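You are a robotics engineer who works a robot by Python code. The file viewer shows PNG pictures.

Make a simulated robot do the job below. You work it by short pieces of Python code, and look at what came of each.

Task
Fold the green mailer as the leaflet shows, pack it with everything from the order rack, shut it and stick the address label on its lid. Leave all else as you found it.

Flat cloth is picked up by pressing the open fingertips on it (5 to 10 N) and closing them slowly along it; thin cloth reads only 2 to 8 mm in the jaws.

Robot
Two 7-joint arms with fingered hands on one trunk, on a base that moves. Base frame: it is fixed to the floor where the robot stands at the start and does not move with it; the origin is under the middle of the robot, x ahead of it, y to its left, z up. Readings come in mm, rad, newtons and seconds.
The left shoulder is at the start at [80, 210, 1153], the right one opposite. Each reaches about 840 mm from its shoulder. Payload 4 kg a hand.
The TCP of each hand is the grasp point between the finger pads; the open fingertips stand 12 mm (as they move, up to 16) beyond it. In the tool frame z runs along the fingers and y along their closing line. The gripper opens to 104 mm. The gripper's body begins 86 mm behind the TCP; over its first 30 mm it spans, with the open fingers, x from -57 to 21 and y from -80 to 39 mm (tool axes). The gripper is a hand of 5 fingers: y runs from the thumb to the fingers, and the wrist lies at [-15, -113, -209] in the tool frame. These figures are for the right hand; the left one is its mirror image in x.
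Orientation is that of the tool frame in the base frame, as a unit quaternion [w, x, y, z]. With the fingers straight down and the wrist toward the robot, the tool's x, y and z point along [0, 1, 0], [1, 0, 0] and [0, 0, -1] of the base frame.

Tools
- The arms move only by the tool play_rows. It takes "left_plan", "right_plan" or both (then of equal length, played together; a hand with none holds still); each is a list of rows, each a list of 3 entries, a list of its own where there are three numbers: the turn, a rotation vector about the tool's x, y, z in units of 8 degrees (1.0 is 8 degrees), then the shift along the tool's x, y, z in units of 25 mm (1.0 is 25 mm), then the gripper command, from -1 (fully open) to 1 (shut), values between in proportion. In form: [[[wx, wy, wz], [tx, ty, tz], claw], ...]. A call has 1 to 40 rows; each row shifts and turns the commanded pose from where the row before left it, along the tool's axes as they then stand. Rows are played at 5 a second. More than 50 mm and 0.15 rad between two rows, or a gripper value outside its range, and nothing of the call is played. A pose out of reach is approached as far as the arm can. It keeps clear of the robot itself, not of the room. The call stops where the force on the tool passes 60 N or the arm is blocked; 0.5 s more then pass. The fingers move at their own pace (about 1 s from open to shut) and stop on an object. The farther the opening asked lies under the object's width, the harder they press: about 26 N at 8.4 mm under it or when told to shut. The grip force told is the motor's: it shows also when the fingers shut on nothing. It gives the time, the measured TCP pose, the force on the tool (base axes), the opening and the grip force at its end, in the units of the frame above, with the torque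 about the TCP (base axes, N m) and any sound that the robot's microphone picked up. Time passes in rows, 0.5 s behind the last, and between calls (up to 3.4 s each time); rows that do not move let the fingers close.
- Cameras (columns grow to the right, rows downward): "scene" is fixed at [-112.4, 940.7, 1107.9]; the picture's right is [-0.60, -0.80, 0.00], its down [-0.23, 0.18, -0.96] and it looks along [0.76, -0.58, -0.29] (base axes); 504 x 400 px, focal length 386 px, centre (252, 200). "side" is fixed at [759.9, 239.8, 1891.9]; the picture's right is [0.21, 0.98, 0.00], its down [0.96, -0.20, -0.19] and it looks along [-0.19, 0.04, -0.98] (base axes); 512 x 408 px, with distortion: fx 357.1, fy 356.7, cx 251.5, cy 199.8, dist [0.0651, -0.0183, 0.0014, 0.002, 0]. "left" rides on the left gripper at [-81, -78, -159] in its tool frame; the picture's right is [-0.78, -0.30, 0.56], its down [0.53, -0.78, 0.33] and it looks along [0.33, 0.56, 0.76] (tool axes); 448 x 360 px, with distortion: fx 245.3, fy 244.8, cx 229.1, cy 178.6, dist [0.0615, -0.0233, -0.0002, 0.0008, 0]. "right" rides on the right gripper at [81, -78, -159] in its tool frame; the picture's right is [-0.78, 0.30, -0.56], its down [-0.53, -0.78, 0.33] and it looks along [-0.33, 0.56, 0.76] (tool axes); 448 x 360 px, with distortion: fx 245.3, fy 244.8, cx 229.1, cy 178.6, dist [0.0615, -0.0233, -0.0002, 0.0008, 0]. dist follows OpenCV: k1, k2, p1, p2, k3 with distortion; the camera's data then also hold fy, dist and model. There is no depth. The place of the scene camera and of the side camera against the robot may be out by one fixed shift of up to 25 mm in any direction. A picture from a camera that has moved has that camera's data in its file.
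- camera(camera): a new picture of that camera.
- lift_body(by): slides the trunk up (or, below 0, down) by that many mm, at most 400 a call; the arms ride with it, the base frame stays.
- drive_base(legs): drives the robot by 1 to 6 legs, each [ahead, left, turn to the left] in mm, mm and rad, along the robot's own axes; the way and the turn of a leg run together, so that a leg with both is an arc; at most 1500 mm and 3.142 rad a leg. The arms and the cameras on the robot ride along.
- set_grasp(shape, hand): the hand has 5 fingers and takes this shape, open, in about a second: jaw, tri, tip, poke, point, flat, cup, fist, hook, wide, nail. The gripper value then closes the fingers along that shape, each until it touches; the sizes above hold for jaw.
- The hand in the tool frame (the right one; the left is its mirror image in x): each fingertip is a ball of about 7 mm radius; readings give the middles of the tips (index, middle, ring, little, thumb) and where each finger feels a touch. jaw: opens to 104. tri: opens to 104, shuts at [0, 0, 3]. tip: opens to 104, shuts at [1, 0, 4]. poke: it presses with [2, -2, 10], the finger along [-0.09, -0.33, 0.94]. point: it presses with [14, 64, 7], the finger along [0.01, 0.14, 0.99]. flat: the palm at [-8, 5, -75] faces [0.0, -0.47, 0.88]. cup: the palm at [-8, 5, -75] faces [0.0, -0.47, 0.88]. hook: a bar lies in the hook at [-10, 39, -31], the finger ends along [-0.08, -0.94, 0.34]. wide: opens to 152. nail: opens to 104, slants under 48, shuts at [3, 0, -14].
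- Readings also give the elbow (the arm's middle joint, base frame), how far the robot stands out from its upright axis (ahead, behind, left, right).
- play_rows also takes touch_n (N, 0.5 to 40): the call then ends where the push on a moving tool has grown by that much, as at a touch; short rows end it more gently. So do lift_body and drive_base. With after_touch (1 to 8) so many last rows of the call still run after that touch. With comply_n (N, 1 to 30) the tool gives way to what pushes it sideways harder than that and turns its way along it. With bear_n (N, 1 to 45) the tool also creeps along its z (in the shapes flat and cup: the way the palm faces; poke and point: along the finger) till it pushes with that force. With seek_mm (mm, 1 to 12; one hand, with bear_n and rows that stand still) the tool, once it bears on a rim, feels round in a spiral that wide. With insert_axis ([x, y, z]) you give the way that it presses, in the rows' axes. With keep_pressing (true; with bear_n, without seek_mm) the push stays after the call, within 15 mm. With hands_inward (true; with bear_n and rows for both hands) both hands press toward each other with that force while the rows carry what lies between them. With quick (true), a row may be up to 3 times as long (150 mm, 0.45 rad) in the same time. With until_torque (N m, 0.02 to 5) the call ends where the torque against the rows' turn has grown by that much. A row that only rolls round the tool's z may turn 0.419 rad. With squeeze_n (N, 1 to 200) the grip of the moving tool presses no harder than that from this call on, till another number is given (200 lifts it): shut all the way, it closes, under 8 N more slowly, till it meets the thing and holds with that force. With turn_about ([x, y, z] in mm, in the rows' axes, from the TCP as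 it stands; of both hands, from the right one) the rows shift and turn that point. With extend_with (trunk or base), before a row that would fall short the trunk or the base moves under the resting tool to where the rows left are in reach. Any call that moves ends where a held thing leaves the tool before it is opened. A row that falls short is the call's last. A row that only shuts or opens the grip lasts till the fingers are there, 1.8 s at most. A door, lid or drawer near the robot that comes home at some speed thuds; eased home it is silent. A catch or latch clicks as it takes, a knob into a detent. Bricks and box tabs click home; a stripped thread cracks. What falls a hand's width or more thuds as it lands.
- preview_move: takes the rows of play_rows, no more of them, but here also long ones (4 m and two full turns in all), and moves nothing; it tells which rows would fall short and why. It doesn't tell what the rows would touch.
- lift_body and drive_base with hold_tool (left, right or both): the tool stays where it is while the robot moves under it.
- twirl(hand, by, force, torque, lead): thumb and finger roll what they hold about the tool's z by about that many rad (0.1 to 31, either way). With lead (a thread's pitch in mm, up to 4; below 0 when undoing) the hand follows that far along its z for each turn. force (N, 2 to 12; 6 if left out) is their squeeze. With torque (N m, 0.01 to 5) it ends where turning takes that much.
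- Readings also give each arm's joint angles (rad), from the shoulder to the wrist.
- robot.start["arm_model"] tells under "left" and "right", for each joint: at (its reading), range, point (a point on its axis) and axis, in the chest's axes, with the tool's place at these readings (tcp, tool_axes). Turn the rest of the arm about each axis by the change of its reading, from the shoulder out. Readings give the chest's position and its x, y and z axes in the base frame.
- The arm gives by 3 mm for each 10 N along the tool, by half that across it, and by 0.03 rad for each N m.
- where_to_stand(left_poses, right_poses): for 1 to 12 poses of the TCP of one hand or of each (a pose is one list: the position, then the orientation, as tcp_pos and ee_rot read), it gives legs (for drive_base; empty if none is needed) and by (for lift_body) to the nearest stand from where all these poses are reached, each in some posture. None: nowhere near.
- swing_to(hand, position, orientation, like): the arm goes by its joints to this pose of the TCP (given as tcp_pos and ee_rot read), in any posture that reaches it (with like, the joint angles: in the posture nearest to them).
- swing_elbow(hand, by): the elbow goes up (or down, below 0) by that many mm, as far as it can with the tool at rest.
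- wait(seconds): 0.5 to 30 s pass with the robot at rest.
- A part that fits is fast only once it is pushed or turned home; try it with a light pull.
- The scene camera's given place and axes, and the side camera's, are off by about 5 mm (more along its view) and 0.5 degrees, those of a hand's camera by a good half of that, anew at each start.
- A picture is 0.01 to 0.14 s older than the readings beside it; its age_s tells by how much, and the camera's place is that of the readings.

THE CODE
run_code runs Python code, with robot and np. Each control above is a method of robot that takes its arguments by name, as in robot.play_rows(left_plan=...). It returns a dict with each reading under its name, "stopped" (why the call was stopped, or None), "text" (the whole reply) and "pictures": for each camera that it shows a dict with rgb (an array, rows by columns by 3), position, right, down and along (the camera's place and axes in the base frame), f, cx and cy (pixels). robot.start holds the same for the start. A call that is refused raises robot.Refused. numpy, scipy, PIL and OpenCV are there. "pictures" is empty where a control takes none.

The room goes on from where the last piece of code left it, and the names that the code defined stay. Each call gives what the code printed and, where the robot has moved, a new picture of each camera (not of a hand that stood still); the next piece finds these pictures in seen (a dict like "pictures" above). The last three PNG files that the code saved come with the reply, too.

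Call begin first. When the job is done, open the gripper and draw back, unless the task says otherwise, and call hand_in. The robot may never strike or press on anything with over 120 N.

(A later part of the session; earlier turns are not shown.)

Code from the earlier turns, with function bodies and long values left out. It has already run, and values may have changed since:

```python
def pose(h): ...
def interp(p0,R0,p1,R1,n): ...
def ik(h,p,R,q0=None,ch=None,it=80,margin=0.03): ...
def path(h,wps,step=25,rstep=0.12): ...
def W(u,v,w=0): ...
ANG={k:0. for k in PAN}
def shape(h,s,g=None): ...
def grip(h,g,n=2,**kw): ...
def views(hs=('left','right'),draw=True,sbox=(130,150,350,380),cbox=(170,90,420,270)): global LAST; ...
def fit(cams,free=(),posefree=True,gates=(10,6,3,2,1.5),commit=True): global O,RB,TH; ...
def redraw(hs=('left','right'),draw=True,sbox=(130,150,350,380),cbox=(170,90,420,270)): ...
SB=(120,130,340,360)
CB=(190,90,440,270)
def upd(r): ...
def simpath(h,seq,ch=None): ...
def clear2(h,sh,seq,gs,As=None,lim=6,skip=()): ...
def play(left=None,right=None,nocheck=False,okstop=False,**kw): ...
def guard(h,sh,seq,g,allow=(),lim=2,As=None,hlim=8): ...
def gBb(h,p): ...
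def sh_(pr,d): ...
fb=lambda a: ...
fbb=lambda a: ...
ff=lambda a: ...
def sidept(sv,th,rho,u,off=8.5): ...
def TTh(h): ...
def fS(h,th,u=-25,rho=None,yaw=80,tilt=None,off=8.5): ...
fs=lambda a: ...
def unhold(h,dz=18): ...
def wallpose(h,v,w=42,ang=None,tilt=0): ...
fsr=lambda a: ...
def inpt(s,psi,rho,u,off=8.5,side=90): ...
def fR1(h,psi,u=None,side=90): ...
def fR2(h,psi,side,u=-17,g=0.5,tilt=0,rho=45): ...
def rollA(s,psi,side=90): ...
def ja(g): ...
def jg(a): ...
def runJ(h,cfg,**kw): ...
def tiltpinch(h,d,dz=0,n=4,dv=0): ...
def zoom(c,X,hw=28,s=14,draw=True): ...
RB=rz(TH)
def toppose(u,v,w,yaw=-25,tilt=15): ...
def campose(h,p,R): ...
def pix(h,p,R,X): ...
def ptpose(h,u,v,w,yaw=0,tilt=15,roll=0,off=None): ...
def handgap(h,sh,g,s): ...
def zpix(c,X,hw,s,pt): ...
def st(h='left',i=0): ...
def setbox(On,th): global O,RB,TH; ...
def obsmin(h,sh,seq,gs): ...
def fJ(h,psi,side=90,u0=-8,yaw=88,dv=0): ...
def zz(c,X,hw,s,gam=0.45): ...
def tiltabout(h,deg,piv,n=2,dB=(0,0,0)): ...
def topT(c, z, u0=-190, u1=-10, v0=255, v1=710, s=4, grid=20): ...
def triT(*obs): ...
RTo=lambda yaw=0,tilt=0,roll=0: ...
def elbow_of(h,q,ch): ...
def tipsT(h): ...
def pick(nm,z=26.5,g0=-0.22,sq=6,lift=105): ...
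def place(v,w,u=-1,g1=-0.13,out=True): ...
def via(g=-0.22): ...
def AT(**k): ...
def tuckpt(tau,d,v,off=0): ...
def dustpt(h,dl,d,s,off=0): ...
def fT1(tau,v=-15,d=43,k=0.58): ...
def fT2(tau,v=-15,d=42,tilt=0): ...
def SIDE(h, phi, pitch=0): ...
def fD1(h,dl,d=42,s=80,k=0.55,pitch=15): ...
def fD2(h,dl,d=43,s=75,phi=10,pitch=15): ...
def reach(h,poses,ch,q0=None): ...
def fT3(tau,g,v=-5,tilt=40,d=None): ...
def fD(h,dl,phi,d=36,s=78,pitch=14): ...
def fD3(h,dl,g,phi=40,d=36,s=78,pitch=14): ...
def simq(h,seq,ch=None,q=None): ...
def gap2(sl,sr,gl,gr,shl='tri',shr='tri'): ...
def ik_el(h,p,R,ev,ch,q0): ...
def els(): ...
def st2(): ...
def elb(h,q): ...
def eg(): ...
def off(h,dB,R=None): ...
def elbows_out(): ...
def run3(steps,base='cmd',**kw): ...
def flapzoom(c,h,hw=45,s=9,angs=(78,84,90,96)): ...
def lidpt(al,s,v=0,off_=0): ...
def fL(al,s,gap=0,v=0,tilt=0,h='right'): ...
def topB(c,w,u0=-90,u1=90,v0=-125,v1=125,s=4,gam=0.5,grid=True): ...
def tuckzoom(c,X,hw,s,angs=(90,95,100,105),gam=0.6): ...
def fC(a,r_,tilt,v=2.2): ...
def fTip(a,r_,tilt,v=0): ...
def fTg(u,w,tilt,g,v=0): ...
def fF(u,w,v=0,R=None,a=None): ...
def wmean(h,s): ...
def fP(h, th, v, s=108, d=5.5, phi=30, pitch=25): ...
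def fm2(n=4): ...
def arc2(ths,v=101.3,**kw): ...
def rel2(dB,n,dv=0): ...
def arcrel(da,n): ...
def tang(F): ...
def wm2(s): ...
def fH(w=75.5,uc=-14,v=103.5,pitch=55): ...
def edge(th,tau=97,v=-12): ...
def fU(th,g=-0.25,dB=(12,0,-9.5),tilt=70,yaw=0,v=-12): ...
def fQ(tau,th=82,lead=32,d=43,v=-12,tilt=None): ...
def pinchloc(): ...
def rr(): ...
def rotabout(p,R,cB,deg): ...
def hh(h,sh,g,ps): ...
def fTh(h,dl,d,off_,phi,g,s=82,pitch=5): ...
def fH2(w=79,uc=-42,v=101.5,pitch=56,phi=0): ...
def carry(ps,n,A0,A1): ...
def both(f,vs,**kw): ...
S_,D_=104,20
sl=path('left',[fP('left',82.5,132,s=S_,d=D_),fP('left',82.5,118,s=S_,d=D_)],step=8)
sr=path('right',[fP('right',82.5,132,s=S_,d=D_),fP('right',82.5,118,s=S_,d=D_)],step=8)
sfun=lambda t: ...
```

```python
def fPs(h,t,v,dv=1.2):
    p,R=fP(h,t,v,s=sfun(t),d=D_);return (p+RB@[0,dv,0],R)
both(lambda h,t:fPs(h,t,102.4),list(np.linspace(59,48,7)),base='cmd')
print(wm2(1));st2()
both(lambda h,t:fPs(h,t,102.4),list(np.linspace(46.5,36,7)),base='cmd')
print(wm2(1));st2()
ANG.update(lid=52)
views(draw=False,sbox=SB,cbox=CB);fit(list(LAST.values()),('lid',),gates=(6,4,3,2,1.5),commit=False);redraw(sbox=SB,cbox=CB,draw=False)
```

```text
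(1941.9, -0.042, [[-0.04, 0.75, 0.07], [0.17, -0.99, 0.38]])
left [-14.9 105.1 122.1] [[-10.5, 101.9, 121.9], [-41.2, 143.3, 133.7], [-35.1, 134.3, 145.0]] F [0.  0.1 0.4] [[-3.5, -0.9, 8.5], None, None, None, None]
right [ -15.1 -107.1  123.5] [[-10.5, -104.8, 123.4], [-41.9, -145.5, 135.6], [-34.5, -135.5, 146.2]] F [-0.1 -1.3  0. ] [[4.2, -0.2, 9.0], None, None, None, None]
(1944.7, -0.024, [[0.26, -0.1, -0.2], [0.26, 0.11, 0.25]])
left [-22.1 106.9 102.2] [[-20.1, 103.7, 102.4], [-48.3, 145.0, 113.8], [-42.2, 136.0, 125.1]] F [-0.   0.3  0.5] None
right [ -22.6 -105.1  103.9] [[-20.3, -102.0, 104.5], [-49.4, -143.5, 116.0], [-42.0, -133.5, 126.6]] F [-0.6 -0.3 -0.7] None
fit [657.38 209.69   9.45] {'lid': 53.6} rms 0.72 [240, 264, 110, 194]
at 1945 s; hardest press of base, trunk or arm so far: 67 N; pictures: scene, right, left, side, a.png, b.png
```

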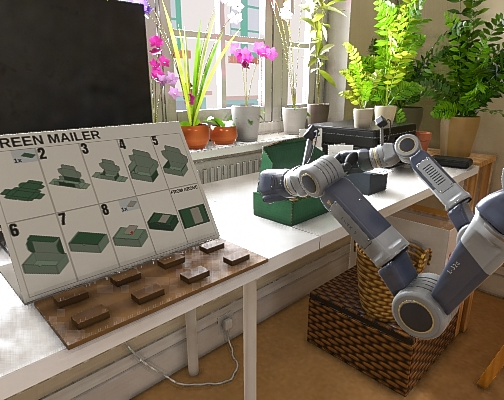

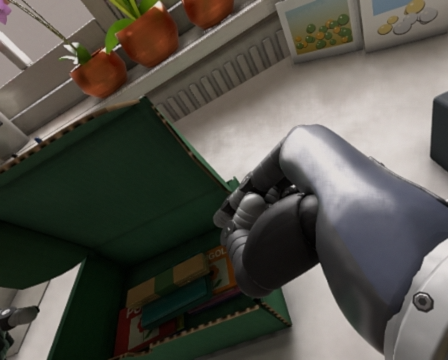

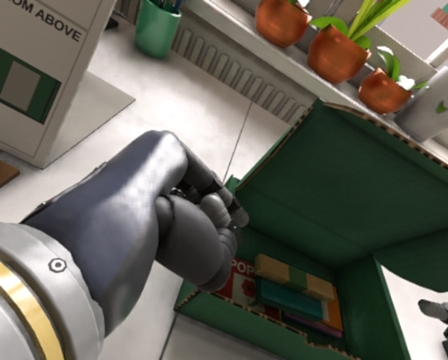

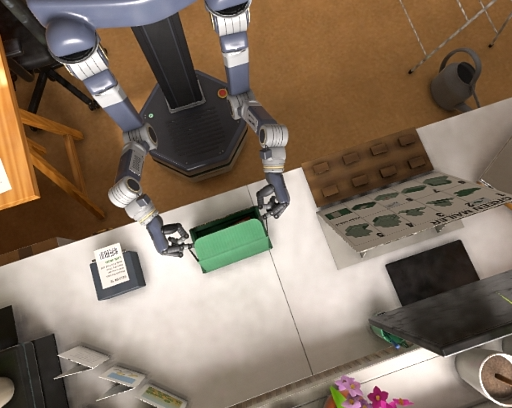

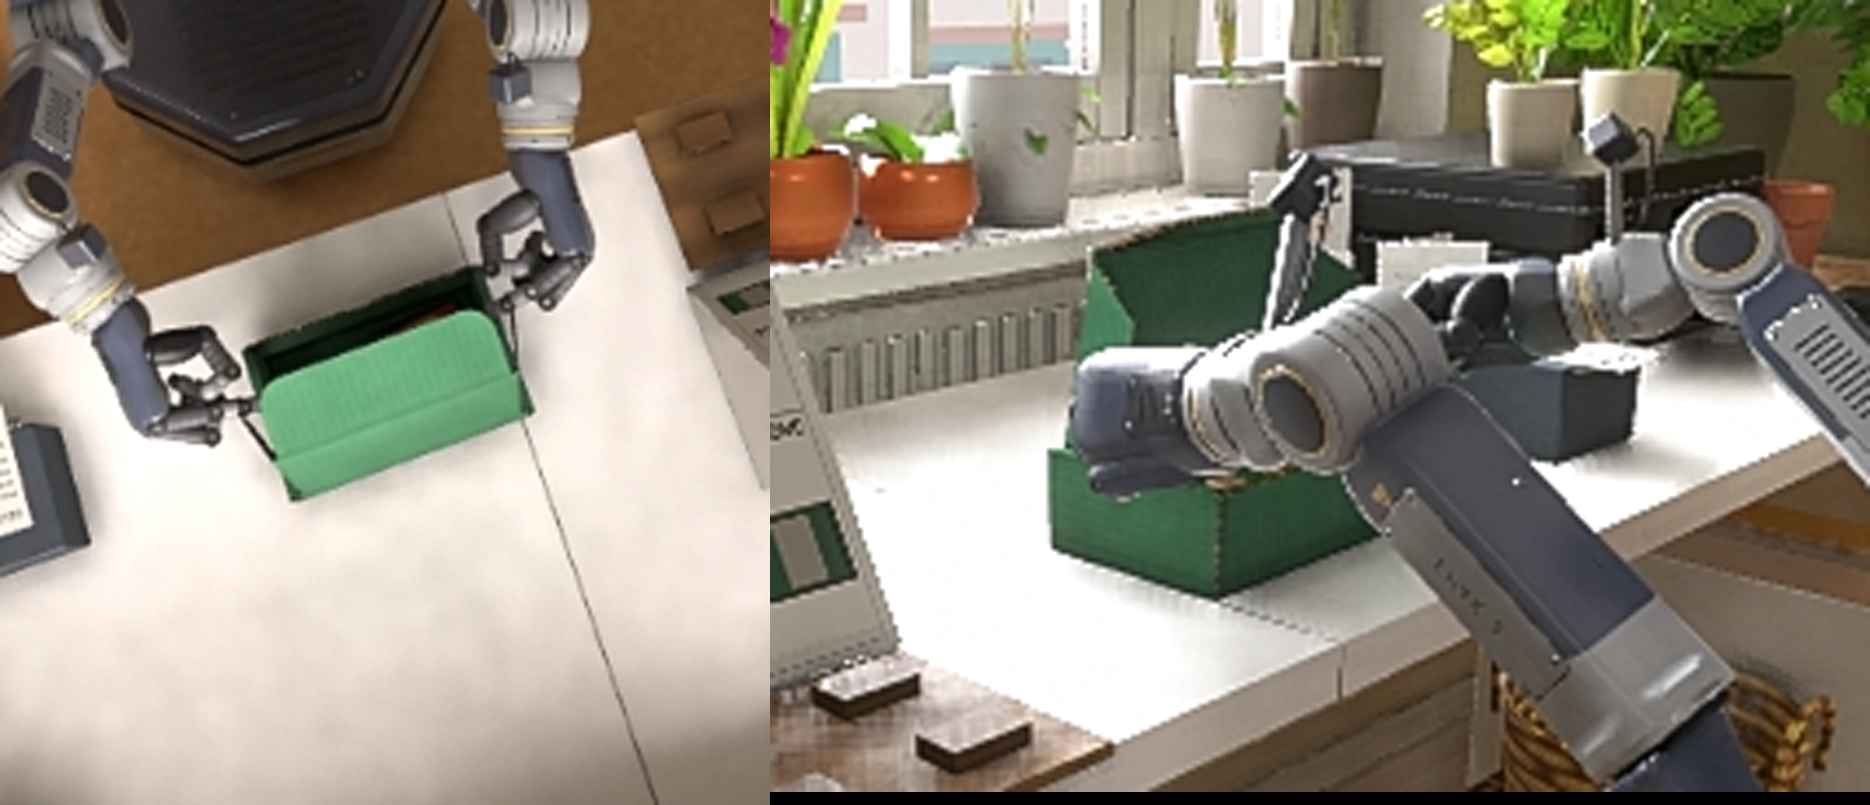

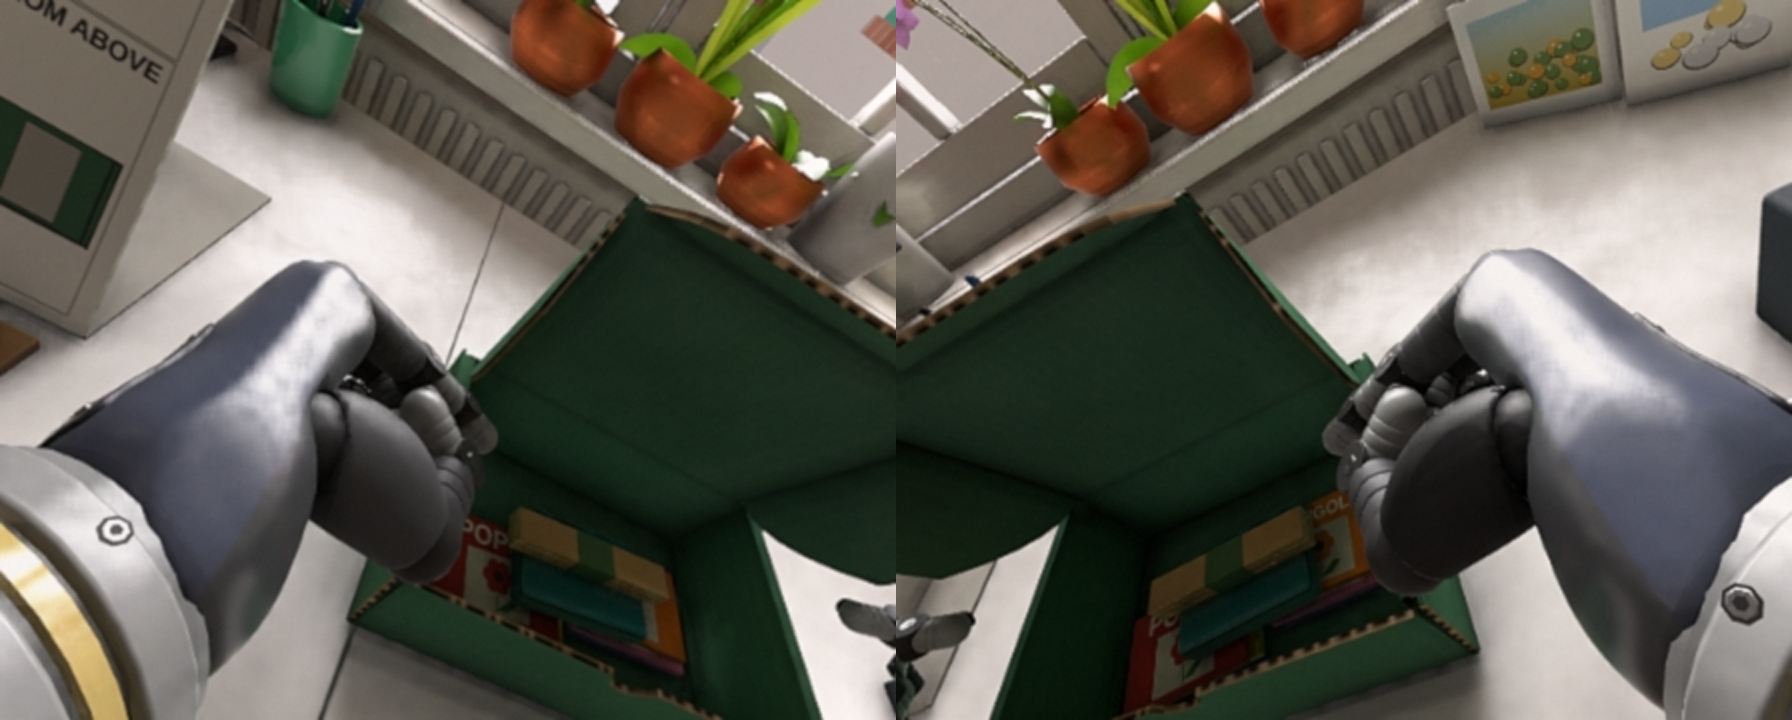

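```python
rel2([-22,0,0],4);rel2([-15,0,30],6,dv=35)
ANG.update(lid=11,dustL=75,dustR=73,tuck=61)
views(draw=False,sbox=SB,cbox=CB);fit(list(LAST.values()),('lid','dustL','dustR'),gates=(6,4,3,2,1.5));redraw(sbox=SB,cbox=CB)
def LP(th,s,v,n):
    t=np.radians(th);return np.array([66-s*np.cos(t)+n*np.sin(t),v,66+s*np.sin(t)+n*np.cos(t)])
def fK(th,s=98,beta=30,thh=None,vi=-72,vt=-102.5,nt=-30,ni=8.5,ds=4):
    # right hand corner grip; thh: lid angle for which the hand is oriented
    thh=th if thh is None else thh
    Pt=LP(thh,s,vt,nt);Pi=LP(thh,s+ds,vi,ni);y=Pi-Pt;L=np.linalg.norm(y);y/=L
    es=LP(thh,1,0,0)-LP(thh,0,0,0);z0=-(es-(es@y)*y);z0/=np.linalg.norm(z0)
    c=np.cross(y,z0);c*=np.sign(c[1]);b=np.radians(beta);z=np.cos(b)*z0+np.sin(b)*c
    R=RB@np.c_[np.cross(y,z),y,z]
    return (W(*LP(th,s+ds,vi,ni))-R@[0,L/2,3.6],R),jg(L/2)
for beta in (15,30,45):
  for th,thh in ((80,70),(80,80),(50,50),(30,45)):
    ps,g=fK(th,s=98-(80-th)*0.25,beta=beta,thh=thh);q,e1,e2=ik('right',*ps,it=200)
    print(beta,th,round(g,2),q.round(2),round(e1+e2,1),clear2('right','tip',[ps],[g],As=[AT(lid=91-th,dustR=92,dustL=92)],lim=8))
```

```text
fit [656.7  208.87  10.11] {'lid': 9.1, 'dustL': 72.1, 'dustR': 77.7} rms 0.71 [263, 322, 330, 224]
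15 80 0.33 [ 0.05  1.32 -0.09  0.82  0.75 -1.35 -0.62] 0.1 {('f0', 'lid'): (6.0, 0), ('tip0', 'lid'): (-0.0, 0), ('f1', 'lid'): (-1.8, 0), ('f0', 'tuck'): (6.9, 0), ('f1', 'tuck'): (1.5, 0), ('f1', 'dustR'): (3.0, 0), ('thumb', 'dustR'): (7.9, 0), ('thumbtip', 'dustR'): (0.3, 0)}
15 80 0.33 [ 0.04  1.48 -0.08  0.56  0.74 -1.42 -0.58] 0.3 {('tip0', 'lid'): (-0.1, 0), ('f1', 'lid'): (-1.0, 0), ('f1', 'tuck'): (3.1, 0), ('f1', 'dustR'): (4.3, 0), ('thumbtip', 'dustR'): (0.3, 0)}
15 50 0.33 [ 0.08  0.89 -0.08  1.37  0.79 -1.17 -0.76] 0.1 {('tip0', 'lid'): (0.3, 0), ('f1', 'lid'): (-2.1, 0), ('f1', 'tuck'): (3.4, 0), ('f1', 'dustR'): (-1.5, 0), ('thumb', 'dustR'): (7.8, 0), ('thumbtip', 'dustR'): (0.3, 0)}
15 30 0.33 [ 0.09  0.73 -0.07  1.48  0.82 -1.09 -0.87] 0.0 {('tip0', 'lid'): (0.4, 0), ('f1', 'lid'): (3.6, 0), ('f1', 'dustR'): (4.1, 0), ('thumbtip', 'dustR'): (0.3, 0)}
30 80 0.33 [ 0.08  1.46  0.    0.46  0.9  -1.4  -0.71] 0.1 {('tip0', 'lid'): (-0.1, 0), ('f1', 'lid'): (3.3, 0), ('f1', 'tuck'): (7.9, 0), ('f1', 'dustR'): (3.6, 0), ('thumbtip', 'dustR'): (0.4, 0)}
30 80 0.33 [ 0.07  1.68  0.01  0.06  0.87 -1.39 -0.71] 3.0 {('tip0', 'lid'): (-0.1, 0), ('f1', 'lid'): (4.8, 0), ('f1', 'dustR'): (5.6, 0), ('thumbtip', 'dustR'): (0.4, 0)}
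30 50 0.33 [ 0.1   1.01  0.    1.13  0.98 -1.32 -0.81] 0.0 {('tip0', 'lid'): (0.2, 0), ('f1', 'lid'): (5.0, 0), ('f1', 'dustR'): (4.8, 0), ('thumbtip', 'dustR'): (0.4, 0)}
30 30 0.33 [ 0.1   0.86  0.01  1.27  1.02 -1.27 -0.9 ] 0.0 {('tip0', 'lid'): (0.4, 0), ('thumbtip', 'dustR'): (0.4, 0)}
45 80 0.33 [ 0.12  1.61  0.08  0.06  1.02 -1.42 -0.81] 12.4 {('tip0', 'lid'): (-0.1, 0), ('thumbtip', 'dustR'): (0.5, 0)}
45 80 0.33 [ 0.11  1.62  0.08  0.06  0.98 -1.47 -0.65] 27.4 {('tip0', 'lid'): (-0.2, 0), ('thumbtip', 'dustR'): (0.5, 0)}
45 50 0.33 [ 0.12  1.15  0.07  0.81  1.12 -1.45 -0.87] 0.0 {('tip0', 'lid'): (0.2, 0), ('thumbtip', 'dustR'): (0.5, 0)}
45 30 0.33 [ 0.12  1.    0.07  0.98  1.16 -1.43 -0.94] 0.0 {('tip0', 'lid'): (0.4, 0), ('thumbtip', 'dustR'): (0.5, 0)}
at 1948 s; hardest press of base, trunk or arm so far: 67 N; pictures: scene, right, left, side, a.png, b.png
```

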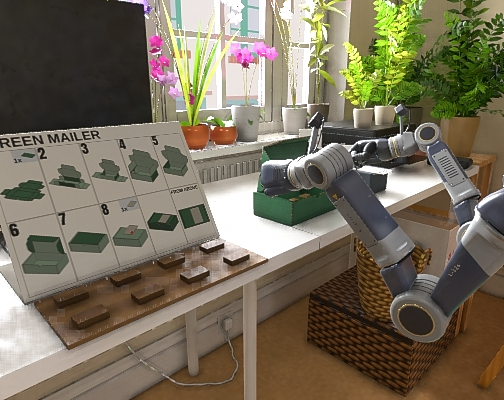

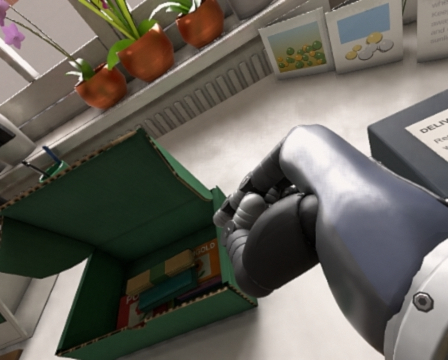

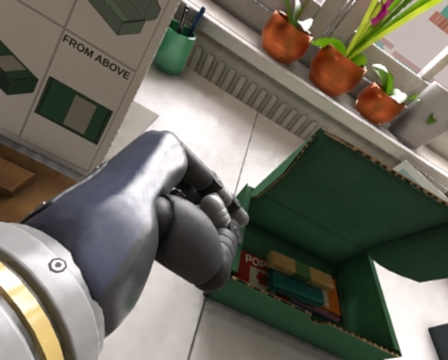

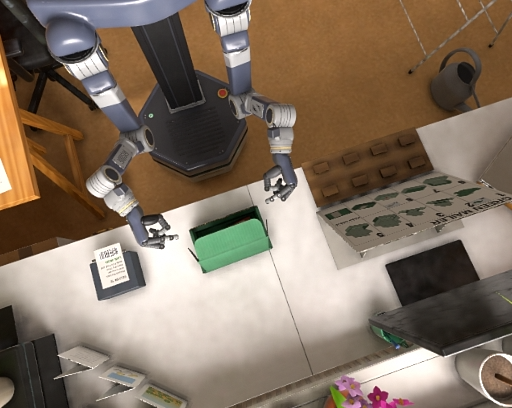

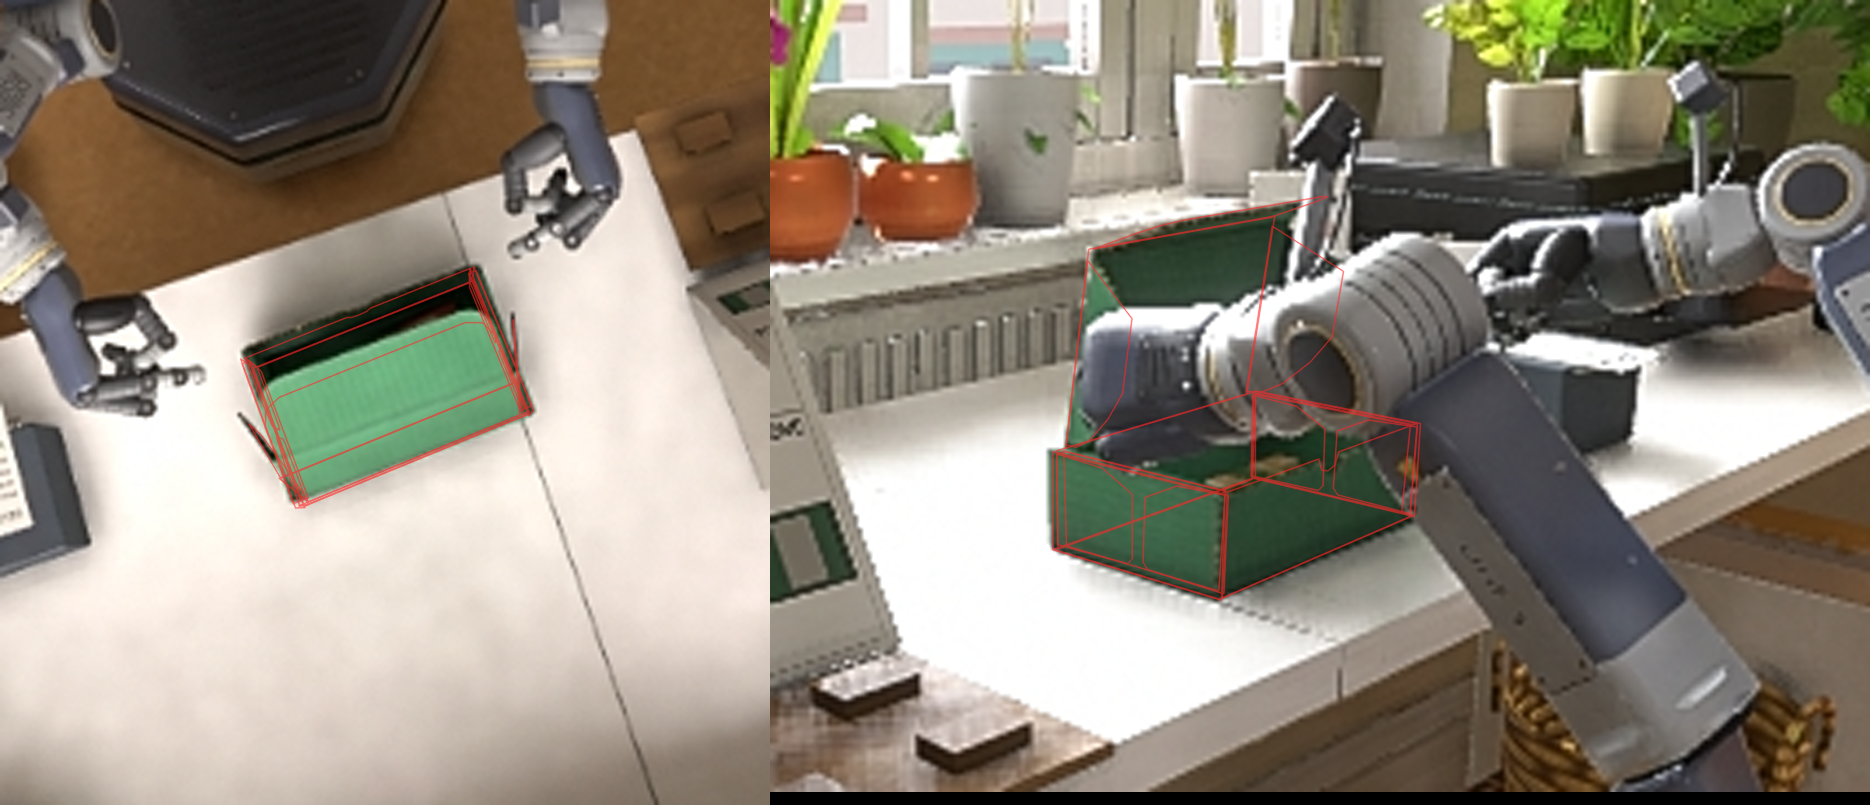

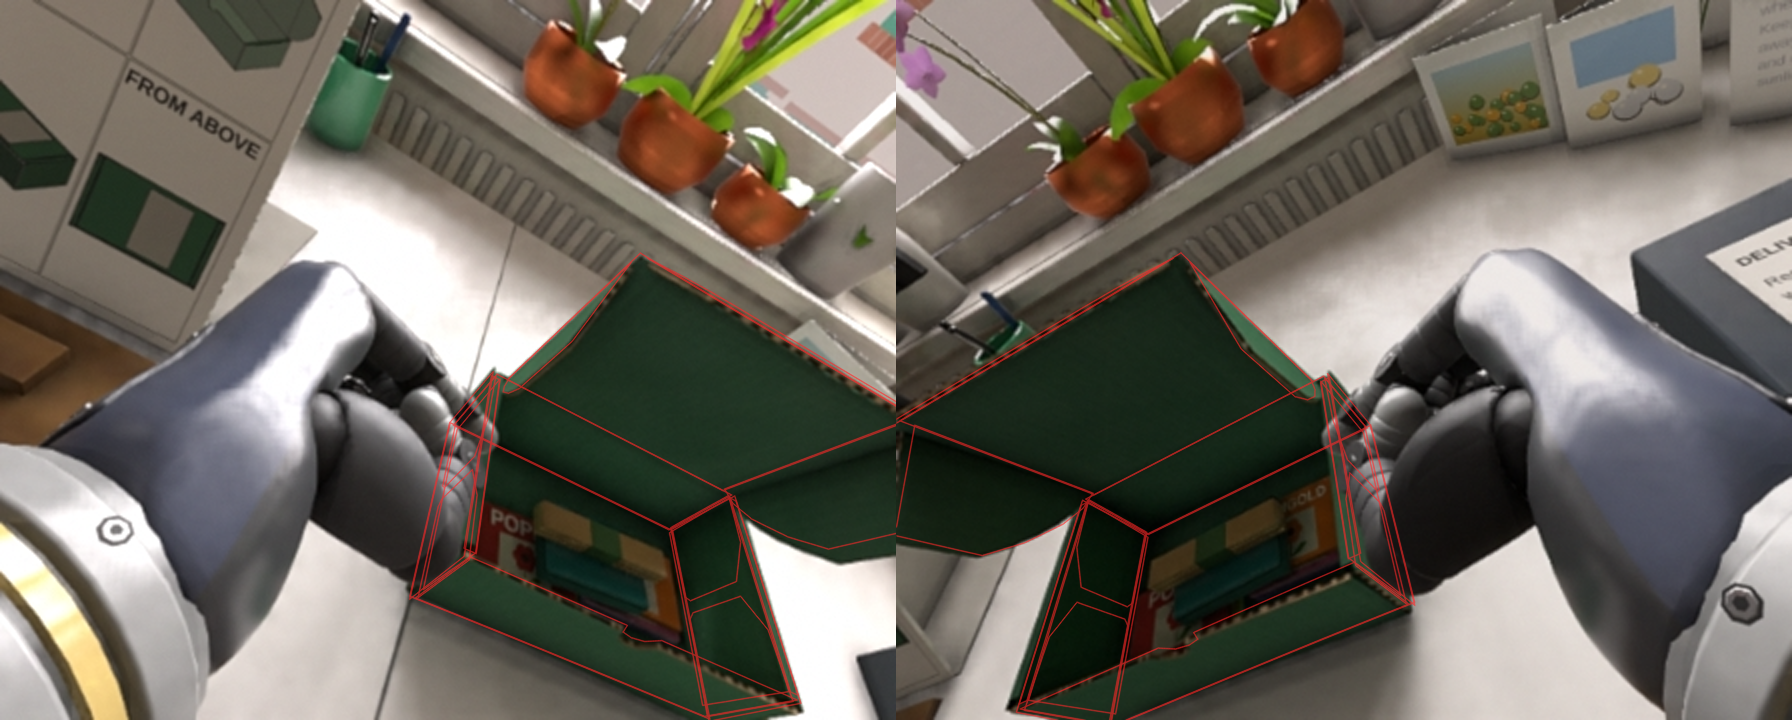

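```python
setbox((655.3,210,734.4),9.8);ANG.update(lid=10.5,dustL=73,dustR=74)
thhf=lambda t:np.interp(t,[25,50,84],[36,48,65])
sK=lambda t:99-(83-t)*0.22
def KK(t,dv=0,vt=-102.5):
    (p,R),g=fK(t,s=sK(t),beta=34,thh=thhf(t),vt=vt);return (p+RB@[0,dv,0],R)
gK=fK(80,beta=34)[1];print(gK)
for t in (84,70,55,40,28):
    ps=KK(t);q,e1,e2=ik('right',*ps,it=200);print(t,q.round(2),round(e1+e2,1),clear2('right','tip',[ps],[gK],As=[AT(lid=91-t,dustR=92,dustL=92)],lim=8),obsmin('right','tip',[ps],[gK])['label'])
M=(W(-40,-175,190),interp(*pose('right'),*KK(84,-45),2)[0][1])
s=path('right',[M],step=14,rstep=0.1);guard('right','poke',s,-1,lim=5);print(simpath('right',s)[:3],clear2('right','jaw',[M],[-1],lim=25))
play(right=s,quiet=True);shape('right','jaw');shape('right','tip',gK);grip('right',gK,3)
s=path('right',[KK(84,-60),KK(84,-32)],step=12,rstep=0.1);guard('right','tip',s,gK,lim=2);print(simpath('right',s)[:3])
sl=path('left',[fP('left',81,140,s=96,d=32),fP('left',81,134,s=96,d=32)],step=12);guard('left','poke',sl,-1,lim=3)
play(left=sl,right=s,quiet=True);st2();eg()
views(draw=False,sbox=SB,cbox=CB);fit(list(LAST.values()),('lid',),gates=(4,3,2,1.5),commit=False);redraw(sbox=SB,cbox=CB)
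```

```text
0.33308051324356347
84 [ 0.09  1.46  0.03  0.42  0.96 -1.37 -0.78] 0.2 {('f0', 'lid'): (6.6, 0), ('tip0', 'lid'): (-0.1, 0), ('f1', 'lid'): (3.8, 0), ('f1', 'tuck'): (6.4, 0), ('f1', 'dustR'): (3.9, 0), ('thumbtip', 'dustR'): (0.3, 0)} (162, 'cuff')
70 [ 0.09  1.25  0.02  0.79  0.98 -1.39 -0.76] 0.0 {('tip0', 'lid'): (0.0, 0), ('f1', 'lid'): (4.7, 0), ('f1', 'dustR'): (4.1, 0), ('thumbtip', 'dustR'): (0.4, 0)} (143, 'wrist')
55 [ 0.1   1.07  0.02  1.03  1.01 -1.36 -0.81] 0.0 {('tip0', 'lid'): (0.2, 0), ('f1', 'lid'): (5.8, 0), ('f1', 'dustR'): (5.5, 0), ('thumbtip', 'dustR'): (0.4, 0)} (115, 'wrist')
40 [ 0.11  0.92  0.03  1.19  1.06 -1.3  -0.92] 0.0 {('tip0', 'lid'): (0.3, 0), ('f1', 'lid'): (7.5, 0), ('f1', 'dustR'): (7.4, 0), ('thumbtip', 'dustR'): (0.4, 0)} (80, 'wrist')
28 [ 0.11  0.81  0.03  1.27  1.11 -1.24 -1.04] 0.1 {('tip0', 'lid'): (0.4, 0), ('thumbtip', 'dustR'): (0.4, 0)} (52, 'wrist')
clear right {}
  hands (267.4, 'tip0', 'tip0', 0)
(np.float64(-1.3322491208673732), np.float64(0.4732321048798911), np.float64(0.038693867736299056)) {}
clear right {}
  hands (258.7, 'tip0', 'tip0', 10)
(np.float64(-1.398784177030996), np.float64(0.2690946110858377), np.float64(0.10890650783019082))
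clear left {}
  hands (293.8, 'tip0', 'tip0', 7)
left [ 16.1 136.9 156.8] [[18.1, 133.7, 157.1], [-10.3, 175.0, 167.9], [-4.3, 166.0, 179.4]] F [ 0.1  0.1 -0.6] None
right [  45.1 -121.5  163.4] [[62.4, -104.1, 170.0], [45.1, -152.0, 200.2], [28.5, -135.0, 150.5]] F [ 0.4 -0.4 -0.2] None
elbows [[275.0, 204.0, -223.0], [373.0, -247.0, -50.0]] j6 -1.187 -1.421
 elbow gap 493.0
fit [655.81 210.16   7.89] {'lid': 10.4} rms 0.61 [270, 199, 488, 432]
at 1957 s; hardest press of base, trunk or arm so far: 67 N; pictures: scene, right, left, side, a.png, b.png
```

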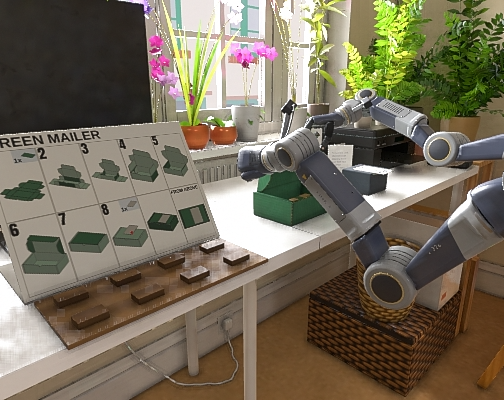

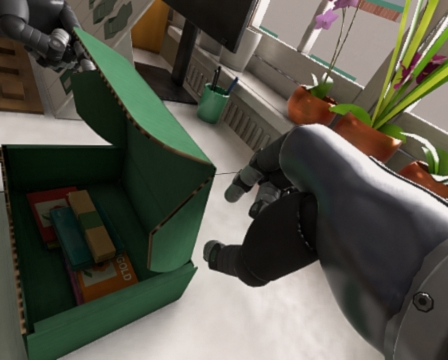

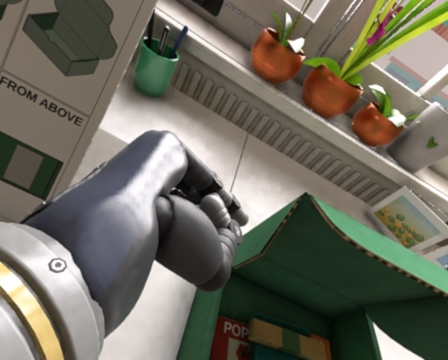

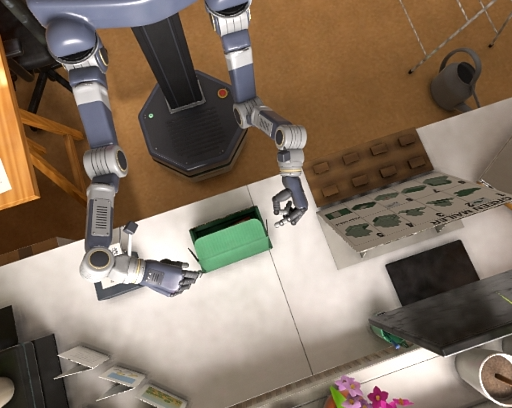

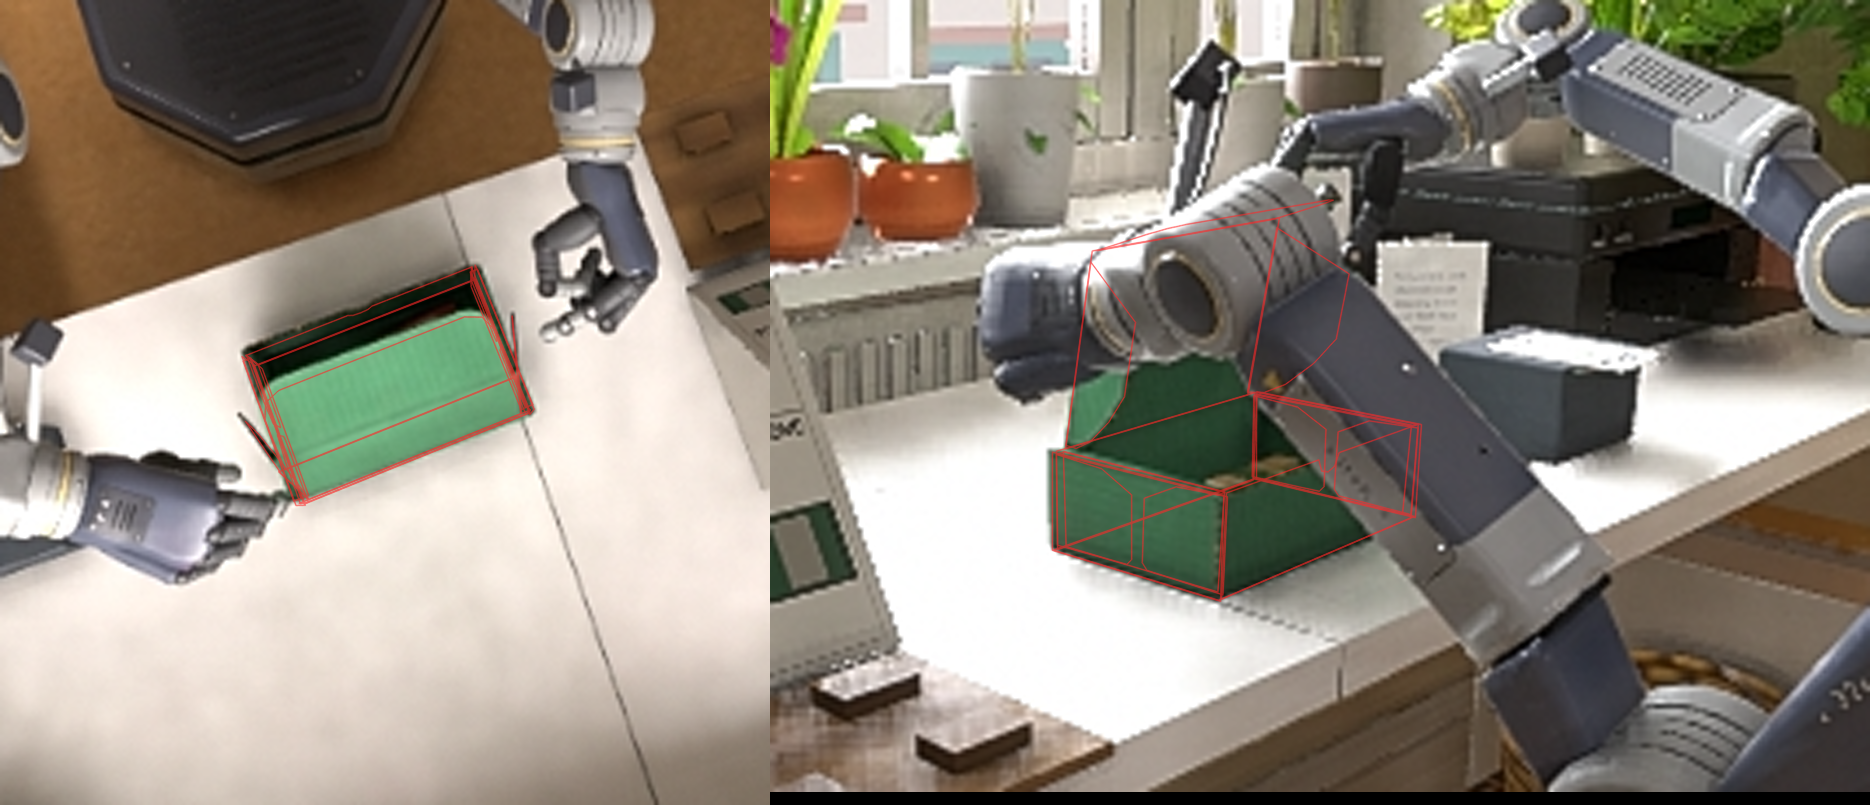

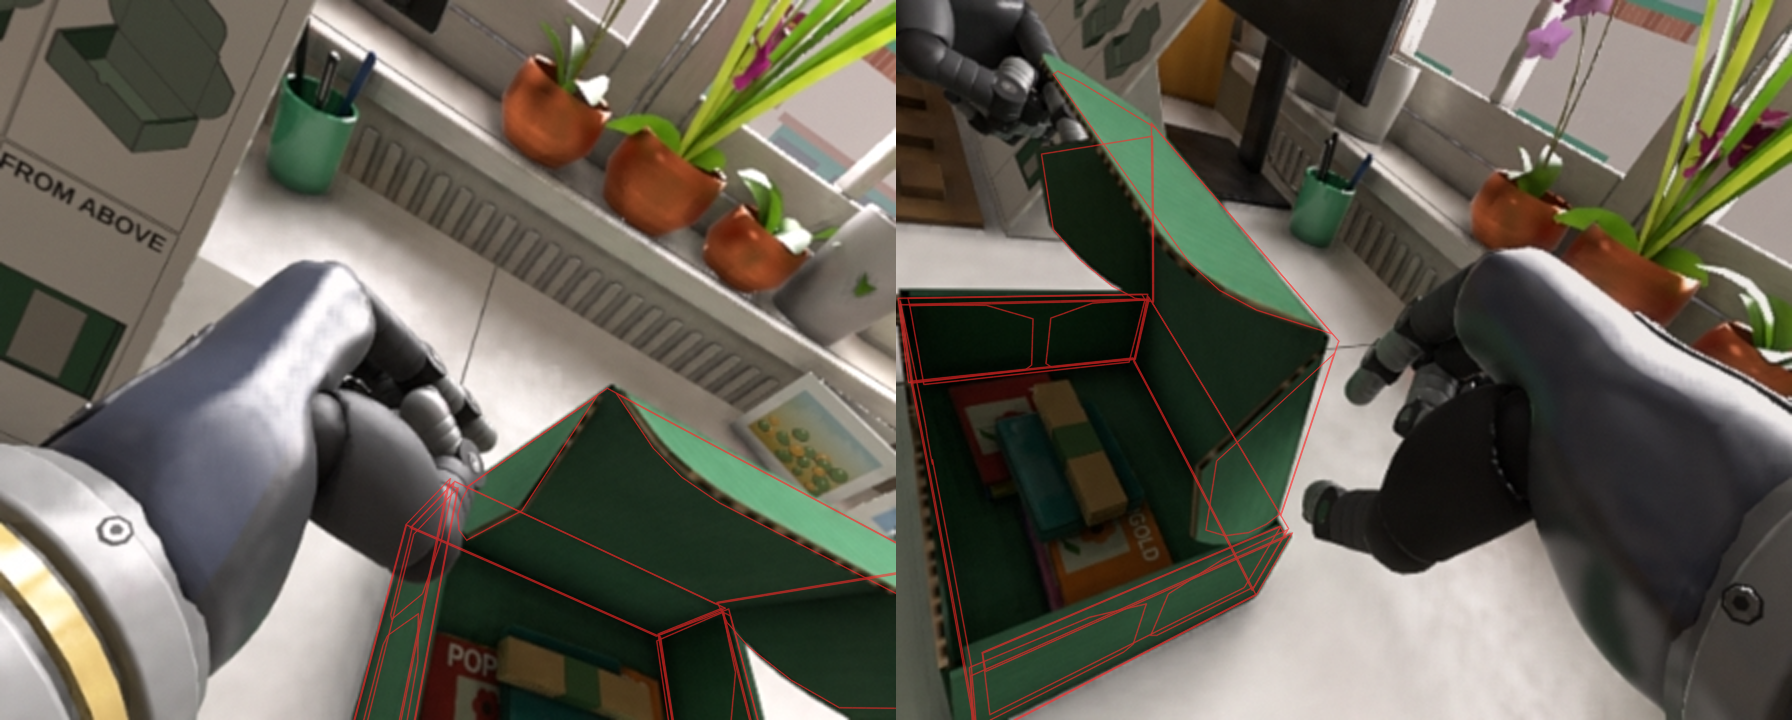

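```python
setbox((654.5,210.2,734.4),9.0)
sL=lambda t:96-(81-t)*0.2
LL=lambda t,v:fP('left',t,v,s=sL(t),d=32)
ts=[84,83.5,83,82,81,80,79,79,79,79,79,79];dvs=[-28,-23,-18,-16,-14,-12,-10,-8,-6,-4,-2,0]
play(right=[KK(t,dv) for t,dv in zip(ts,dvs)],left=[LL(80.5,102.6-dv) for dv in dvs],quiet=True)
print(wm2(1));st2()
ANG.update(lid=12,dustL=91,dustR=91)
views(draw=False,sbox=SB,cbox=CB);fit(list(LAST.values()),('lid','dustL','dustR'),gates=(4,3,2,1.5),commit=False);redraw(sbox=SB,cbox=CB)
```

```text
(1960.7, 0.006, [[-0.03, 1.79, -0.5], [0.1, -1.81, 0.07]])
left [ 17.1 107.8 154.4] [[17.7, 104.0, 155.9], [-9.1, 146.0, 165.7], [-3.1, 137.0, 177.1]] F [-1.   1.  -0.7] [[-5.1, 1.4, 9.8], None, None, None, None]
right [ 38.6 -89.8 160.5] [[55.6, -72.3, 167.9], [36.9, -120.3, 197.3], [23.0, -104.4, 147.5]] F [ 0.1 -2.3 -0.7] [None, None, None, None, [3.8, -20.9, 6.5]]
fit [651.33 209.31  10.76] {'lid': 10.4, 'dustL': 96.7, 'dustR': 81.7} rms 0.68 [240, 230, 282, 274]
at 1961 s; hardest press of base, trunk or arm so far: 67 N; pictures: scene, right, left, side, a.png, b.png
```

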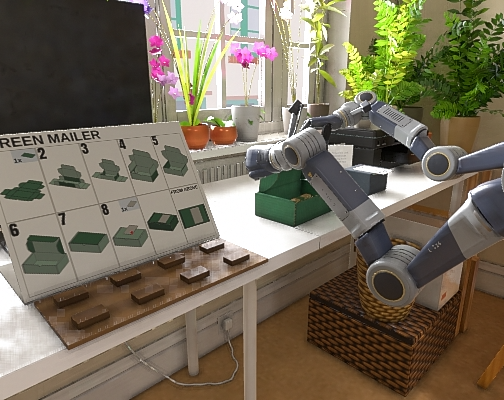

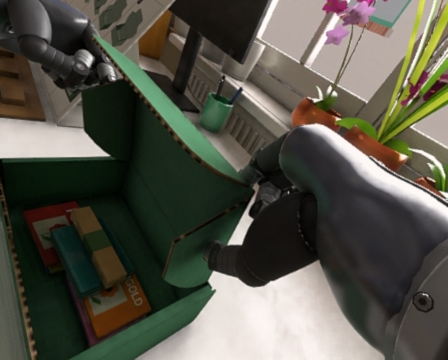

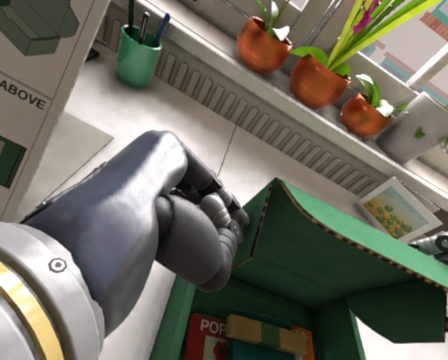

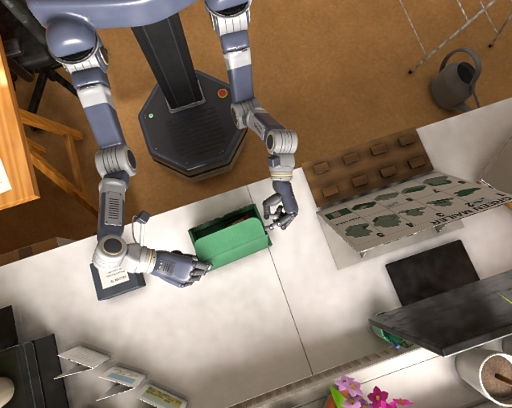

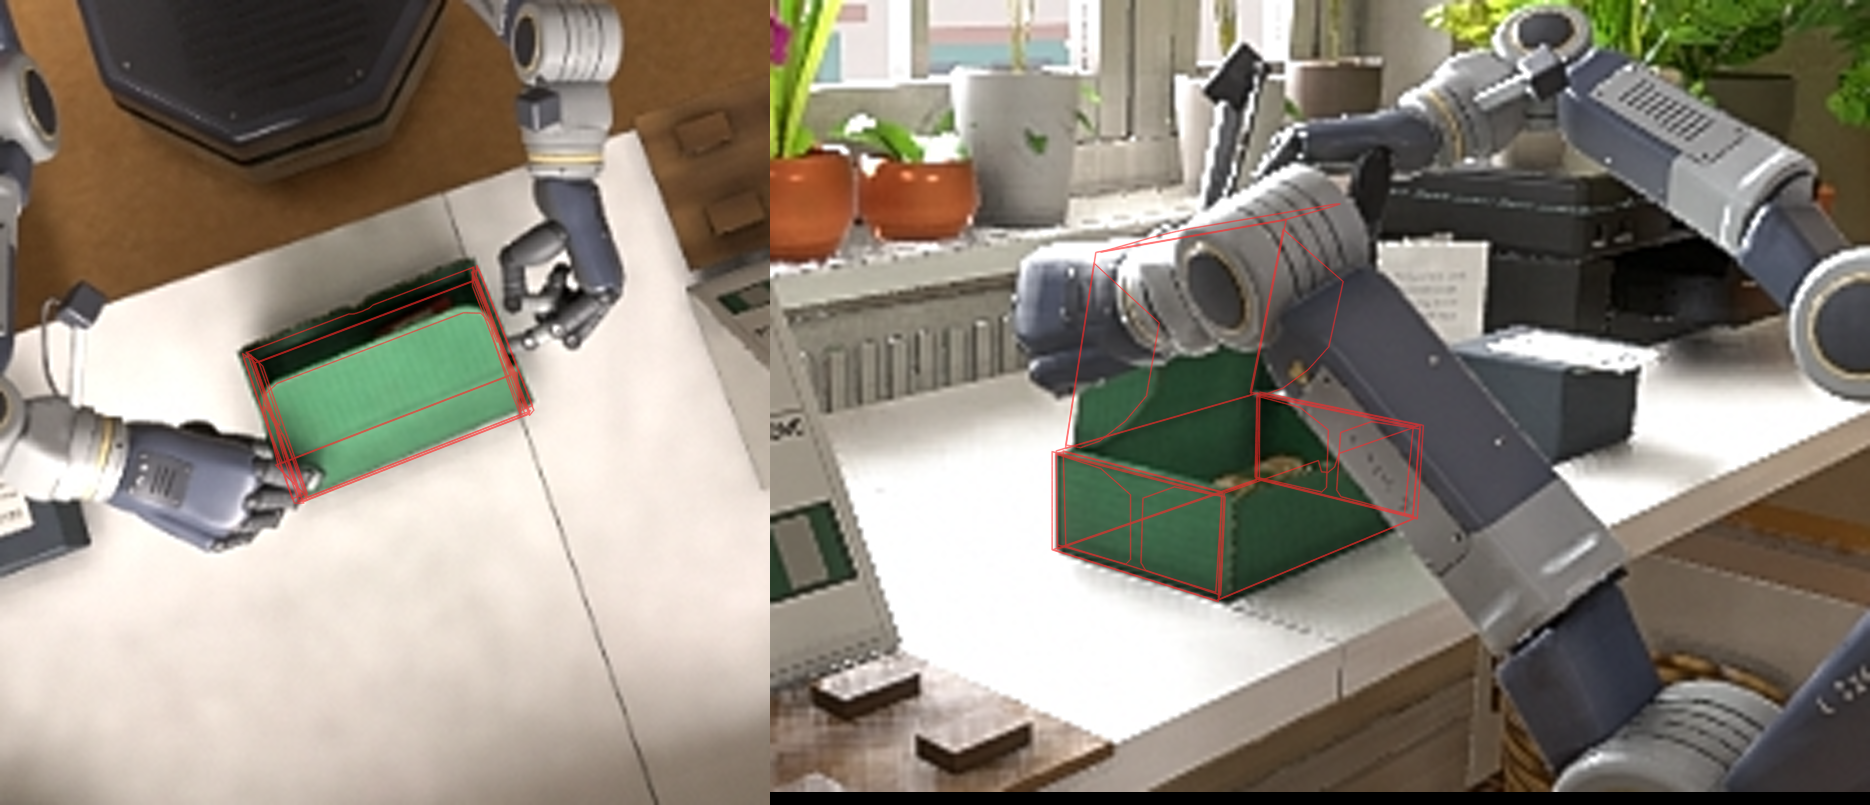

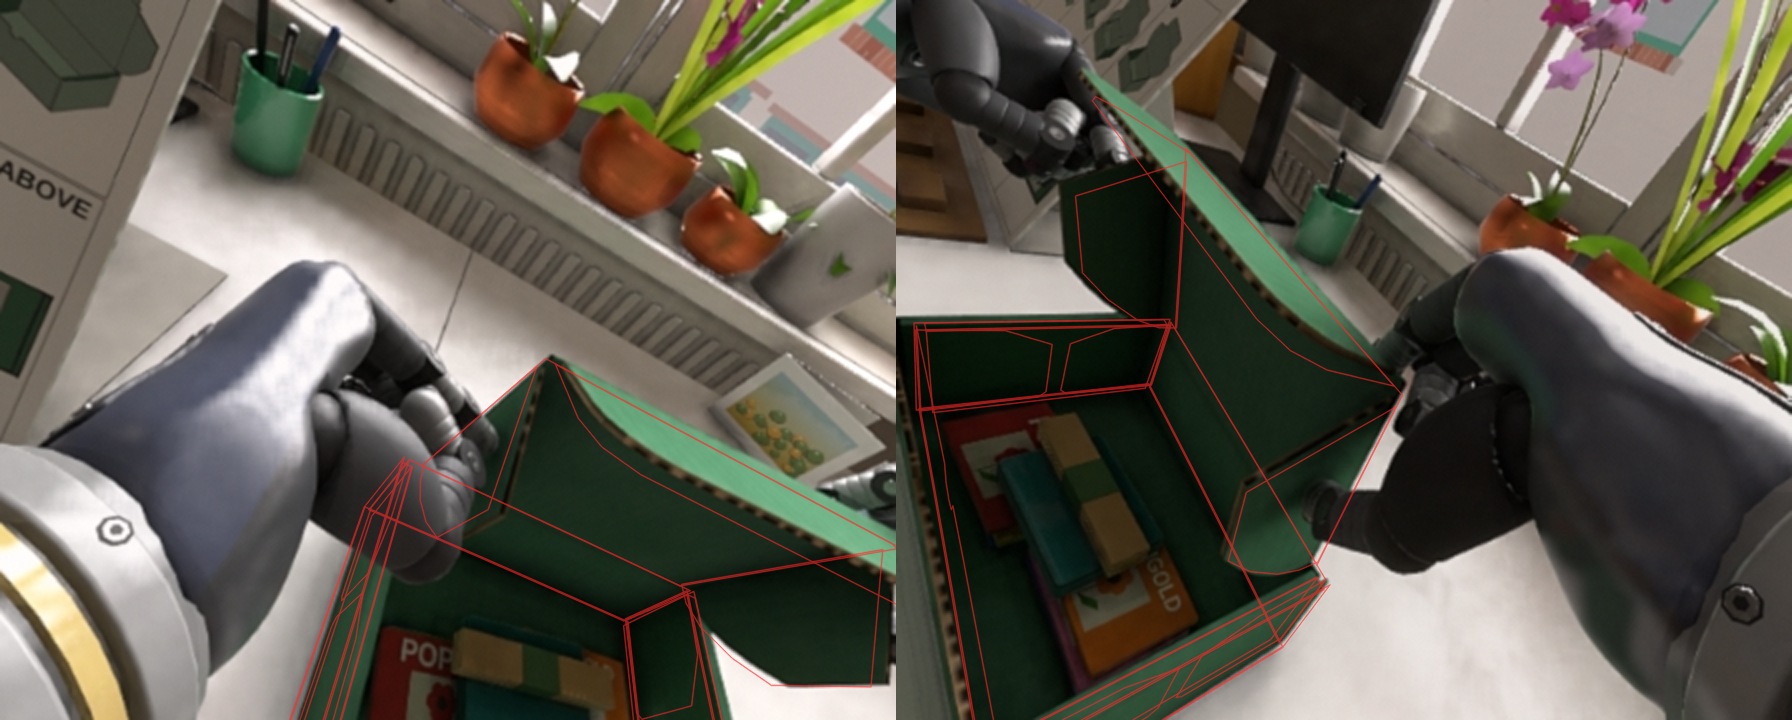

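```python
setbox((651.8,209.6,734.4),9.6)
ts=list(np.linspace(79,58,12))
play(right=[KK(t,0.8) for t in ts],left=[LL(t+1,102.8) for t in ts],quiet=True,base='cmd')
print(wm2(1));st2()
ANG.update(lid=32)
views(draw=False,sbox=SB,cbox=CB);fit(list(LAST.values()),('lid',),gates=(6,4,3,2,1.5),commit=False);redraw(sbox=SB,cbox=CB)
```

```text
(1964.7, -0.045, [[-0.13, 1.07, 0.11], [0.21, -1.25, 0.51]])
left [-10.7 106.7 128.4] [[-16.9, 101.9, 132.8], [-36.9, 144.9, 139.6], [-30.9, 135.9, 151.1]] F [0.1 1.1 0.8] [[-6.3, -5.8, 8.1], None, None, None, None]
right [  6.9 -88.9 142.1] [[22.2, -71.3, 152.5], [-1.2, -119.4, 178.0], [-6.2, -103.3, 126.0]] F [-0.4 -1.3  1.1] [None, None, None, None, [3.9, -20.8, 6.0]]
fit [643.91 206.46  11.  ] {'lid': 27.4} rms 0.62 [256, 373, 458, 346]
at 1965 s; hardest press of base, trunk or arm so far: 67 N; pictures: scene, right, left, side, a.png, b.png
```

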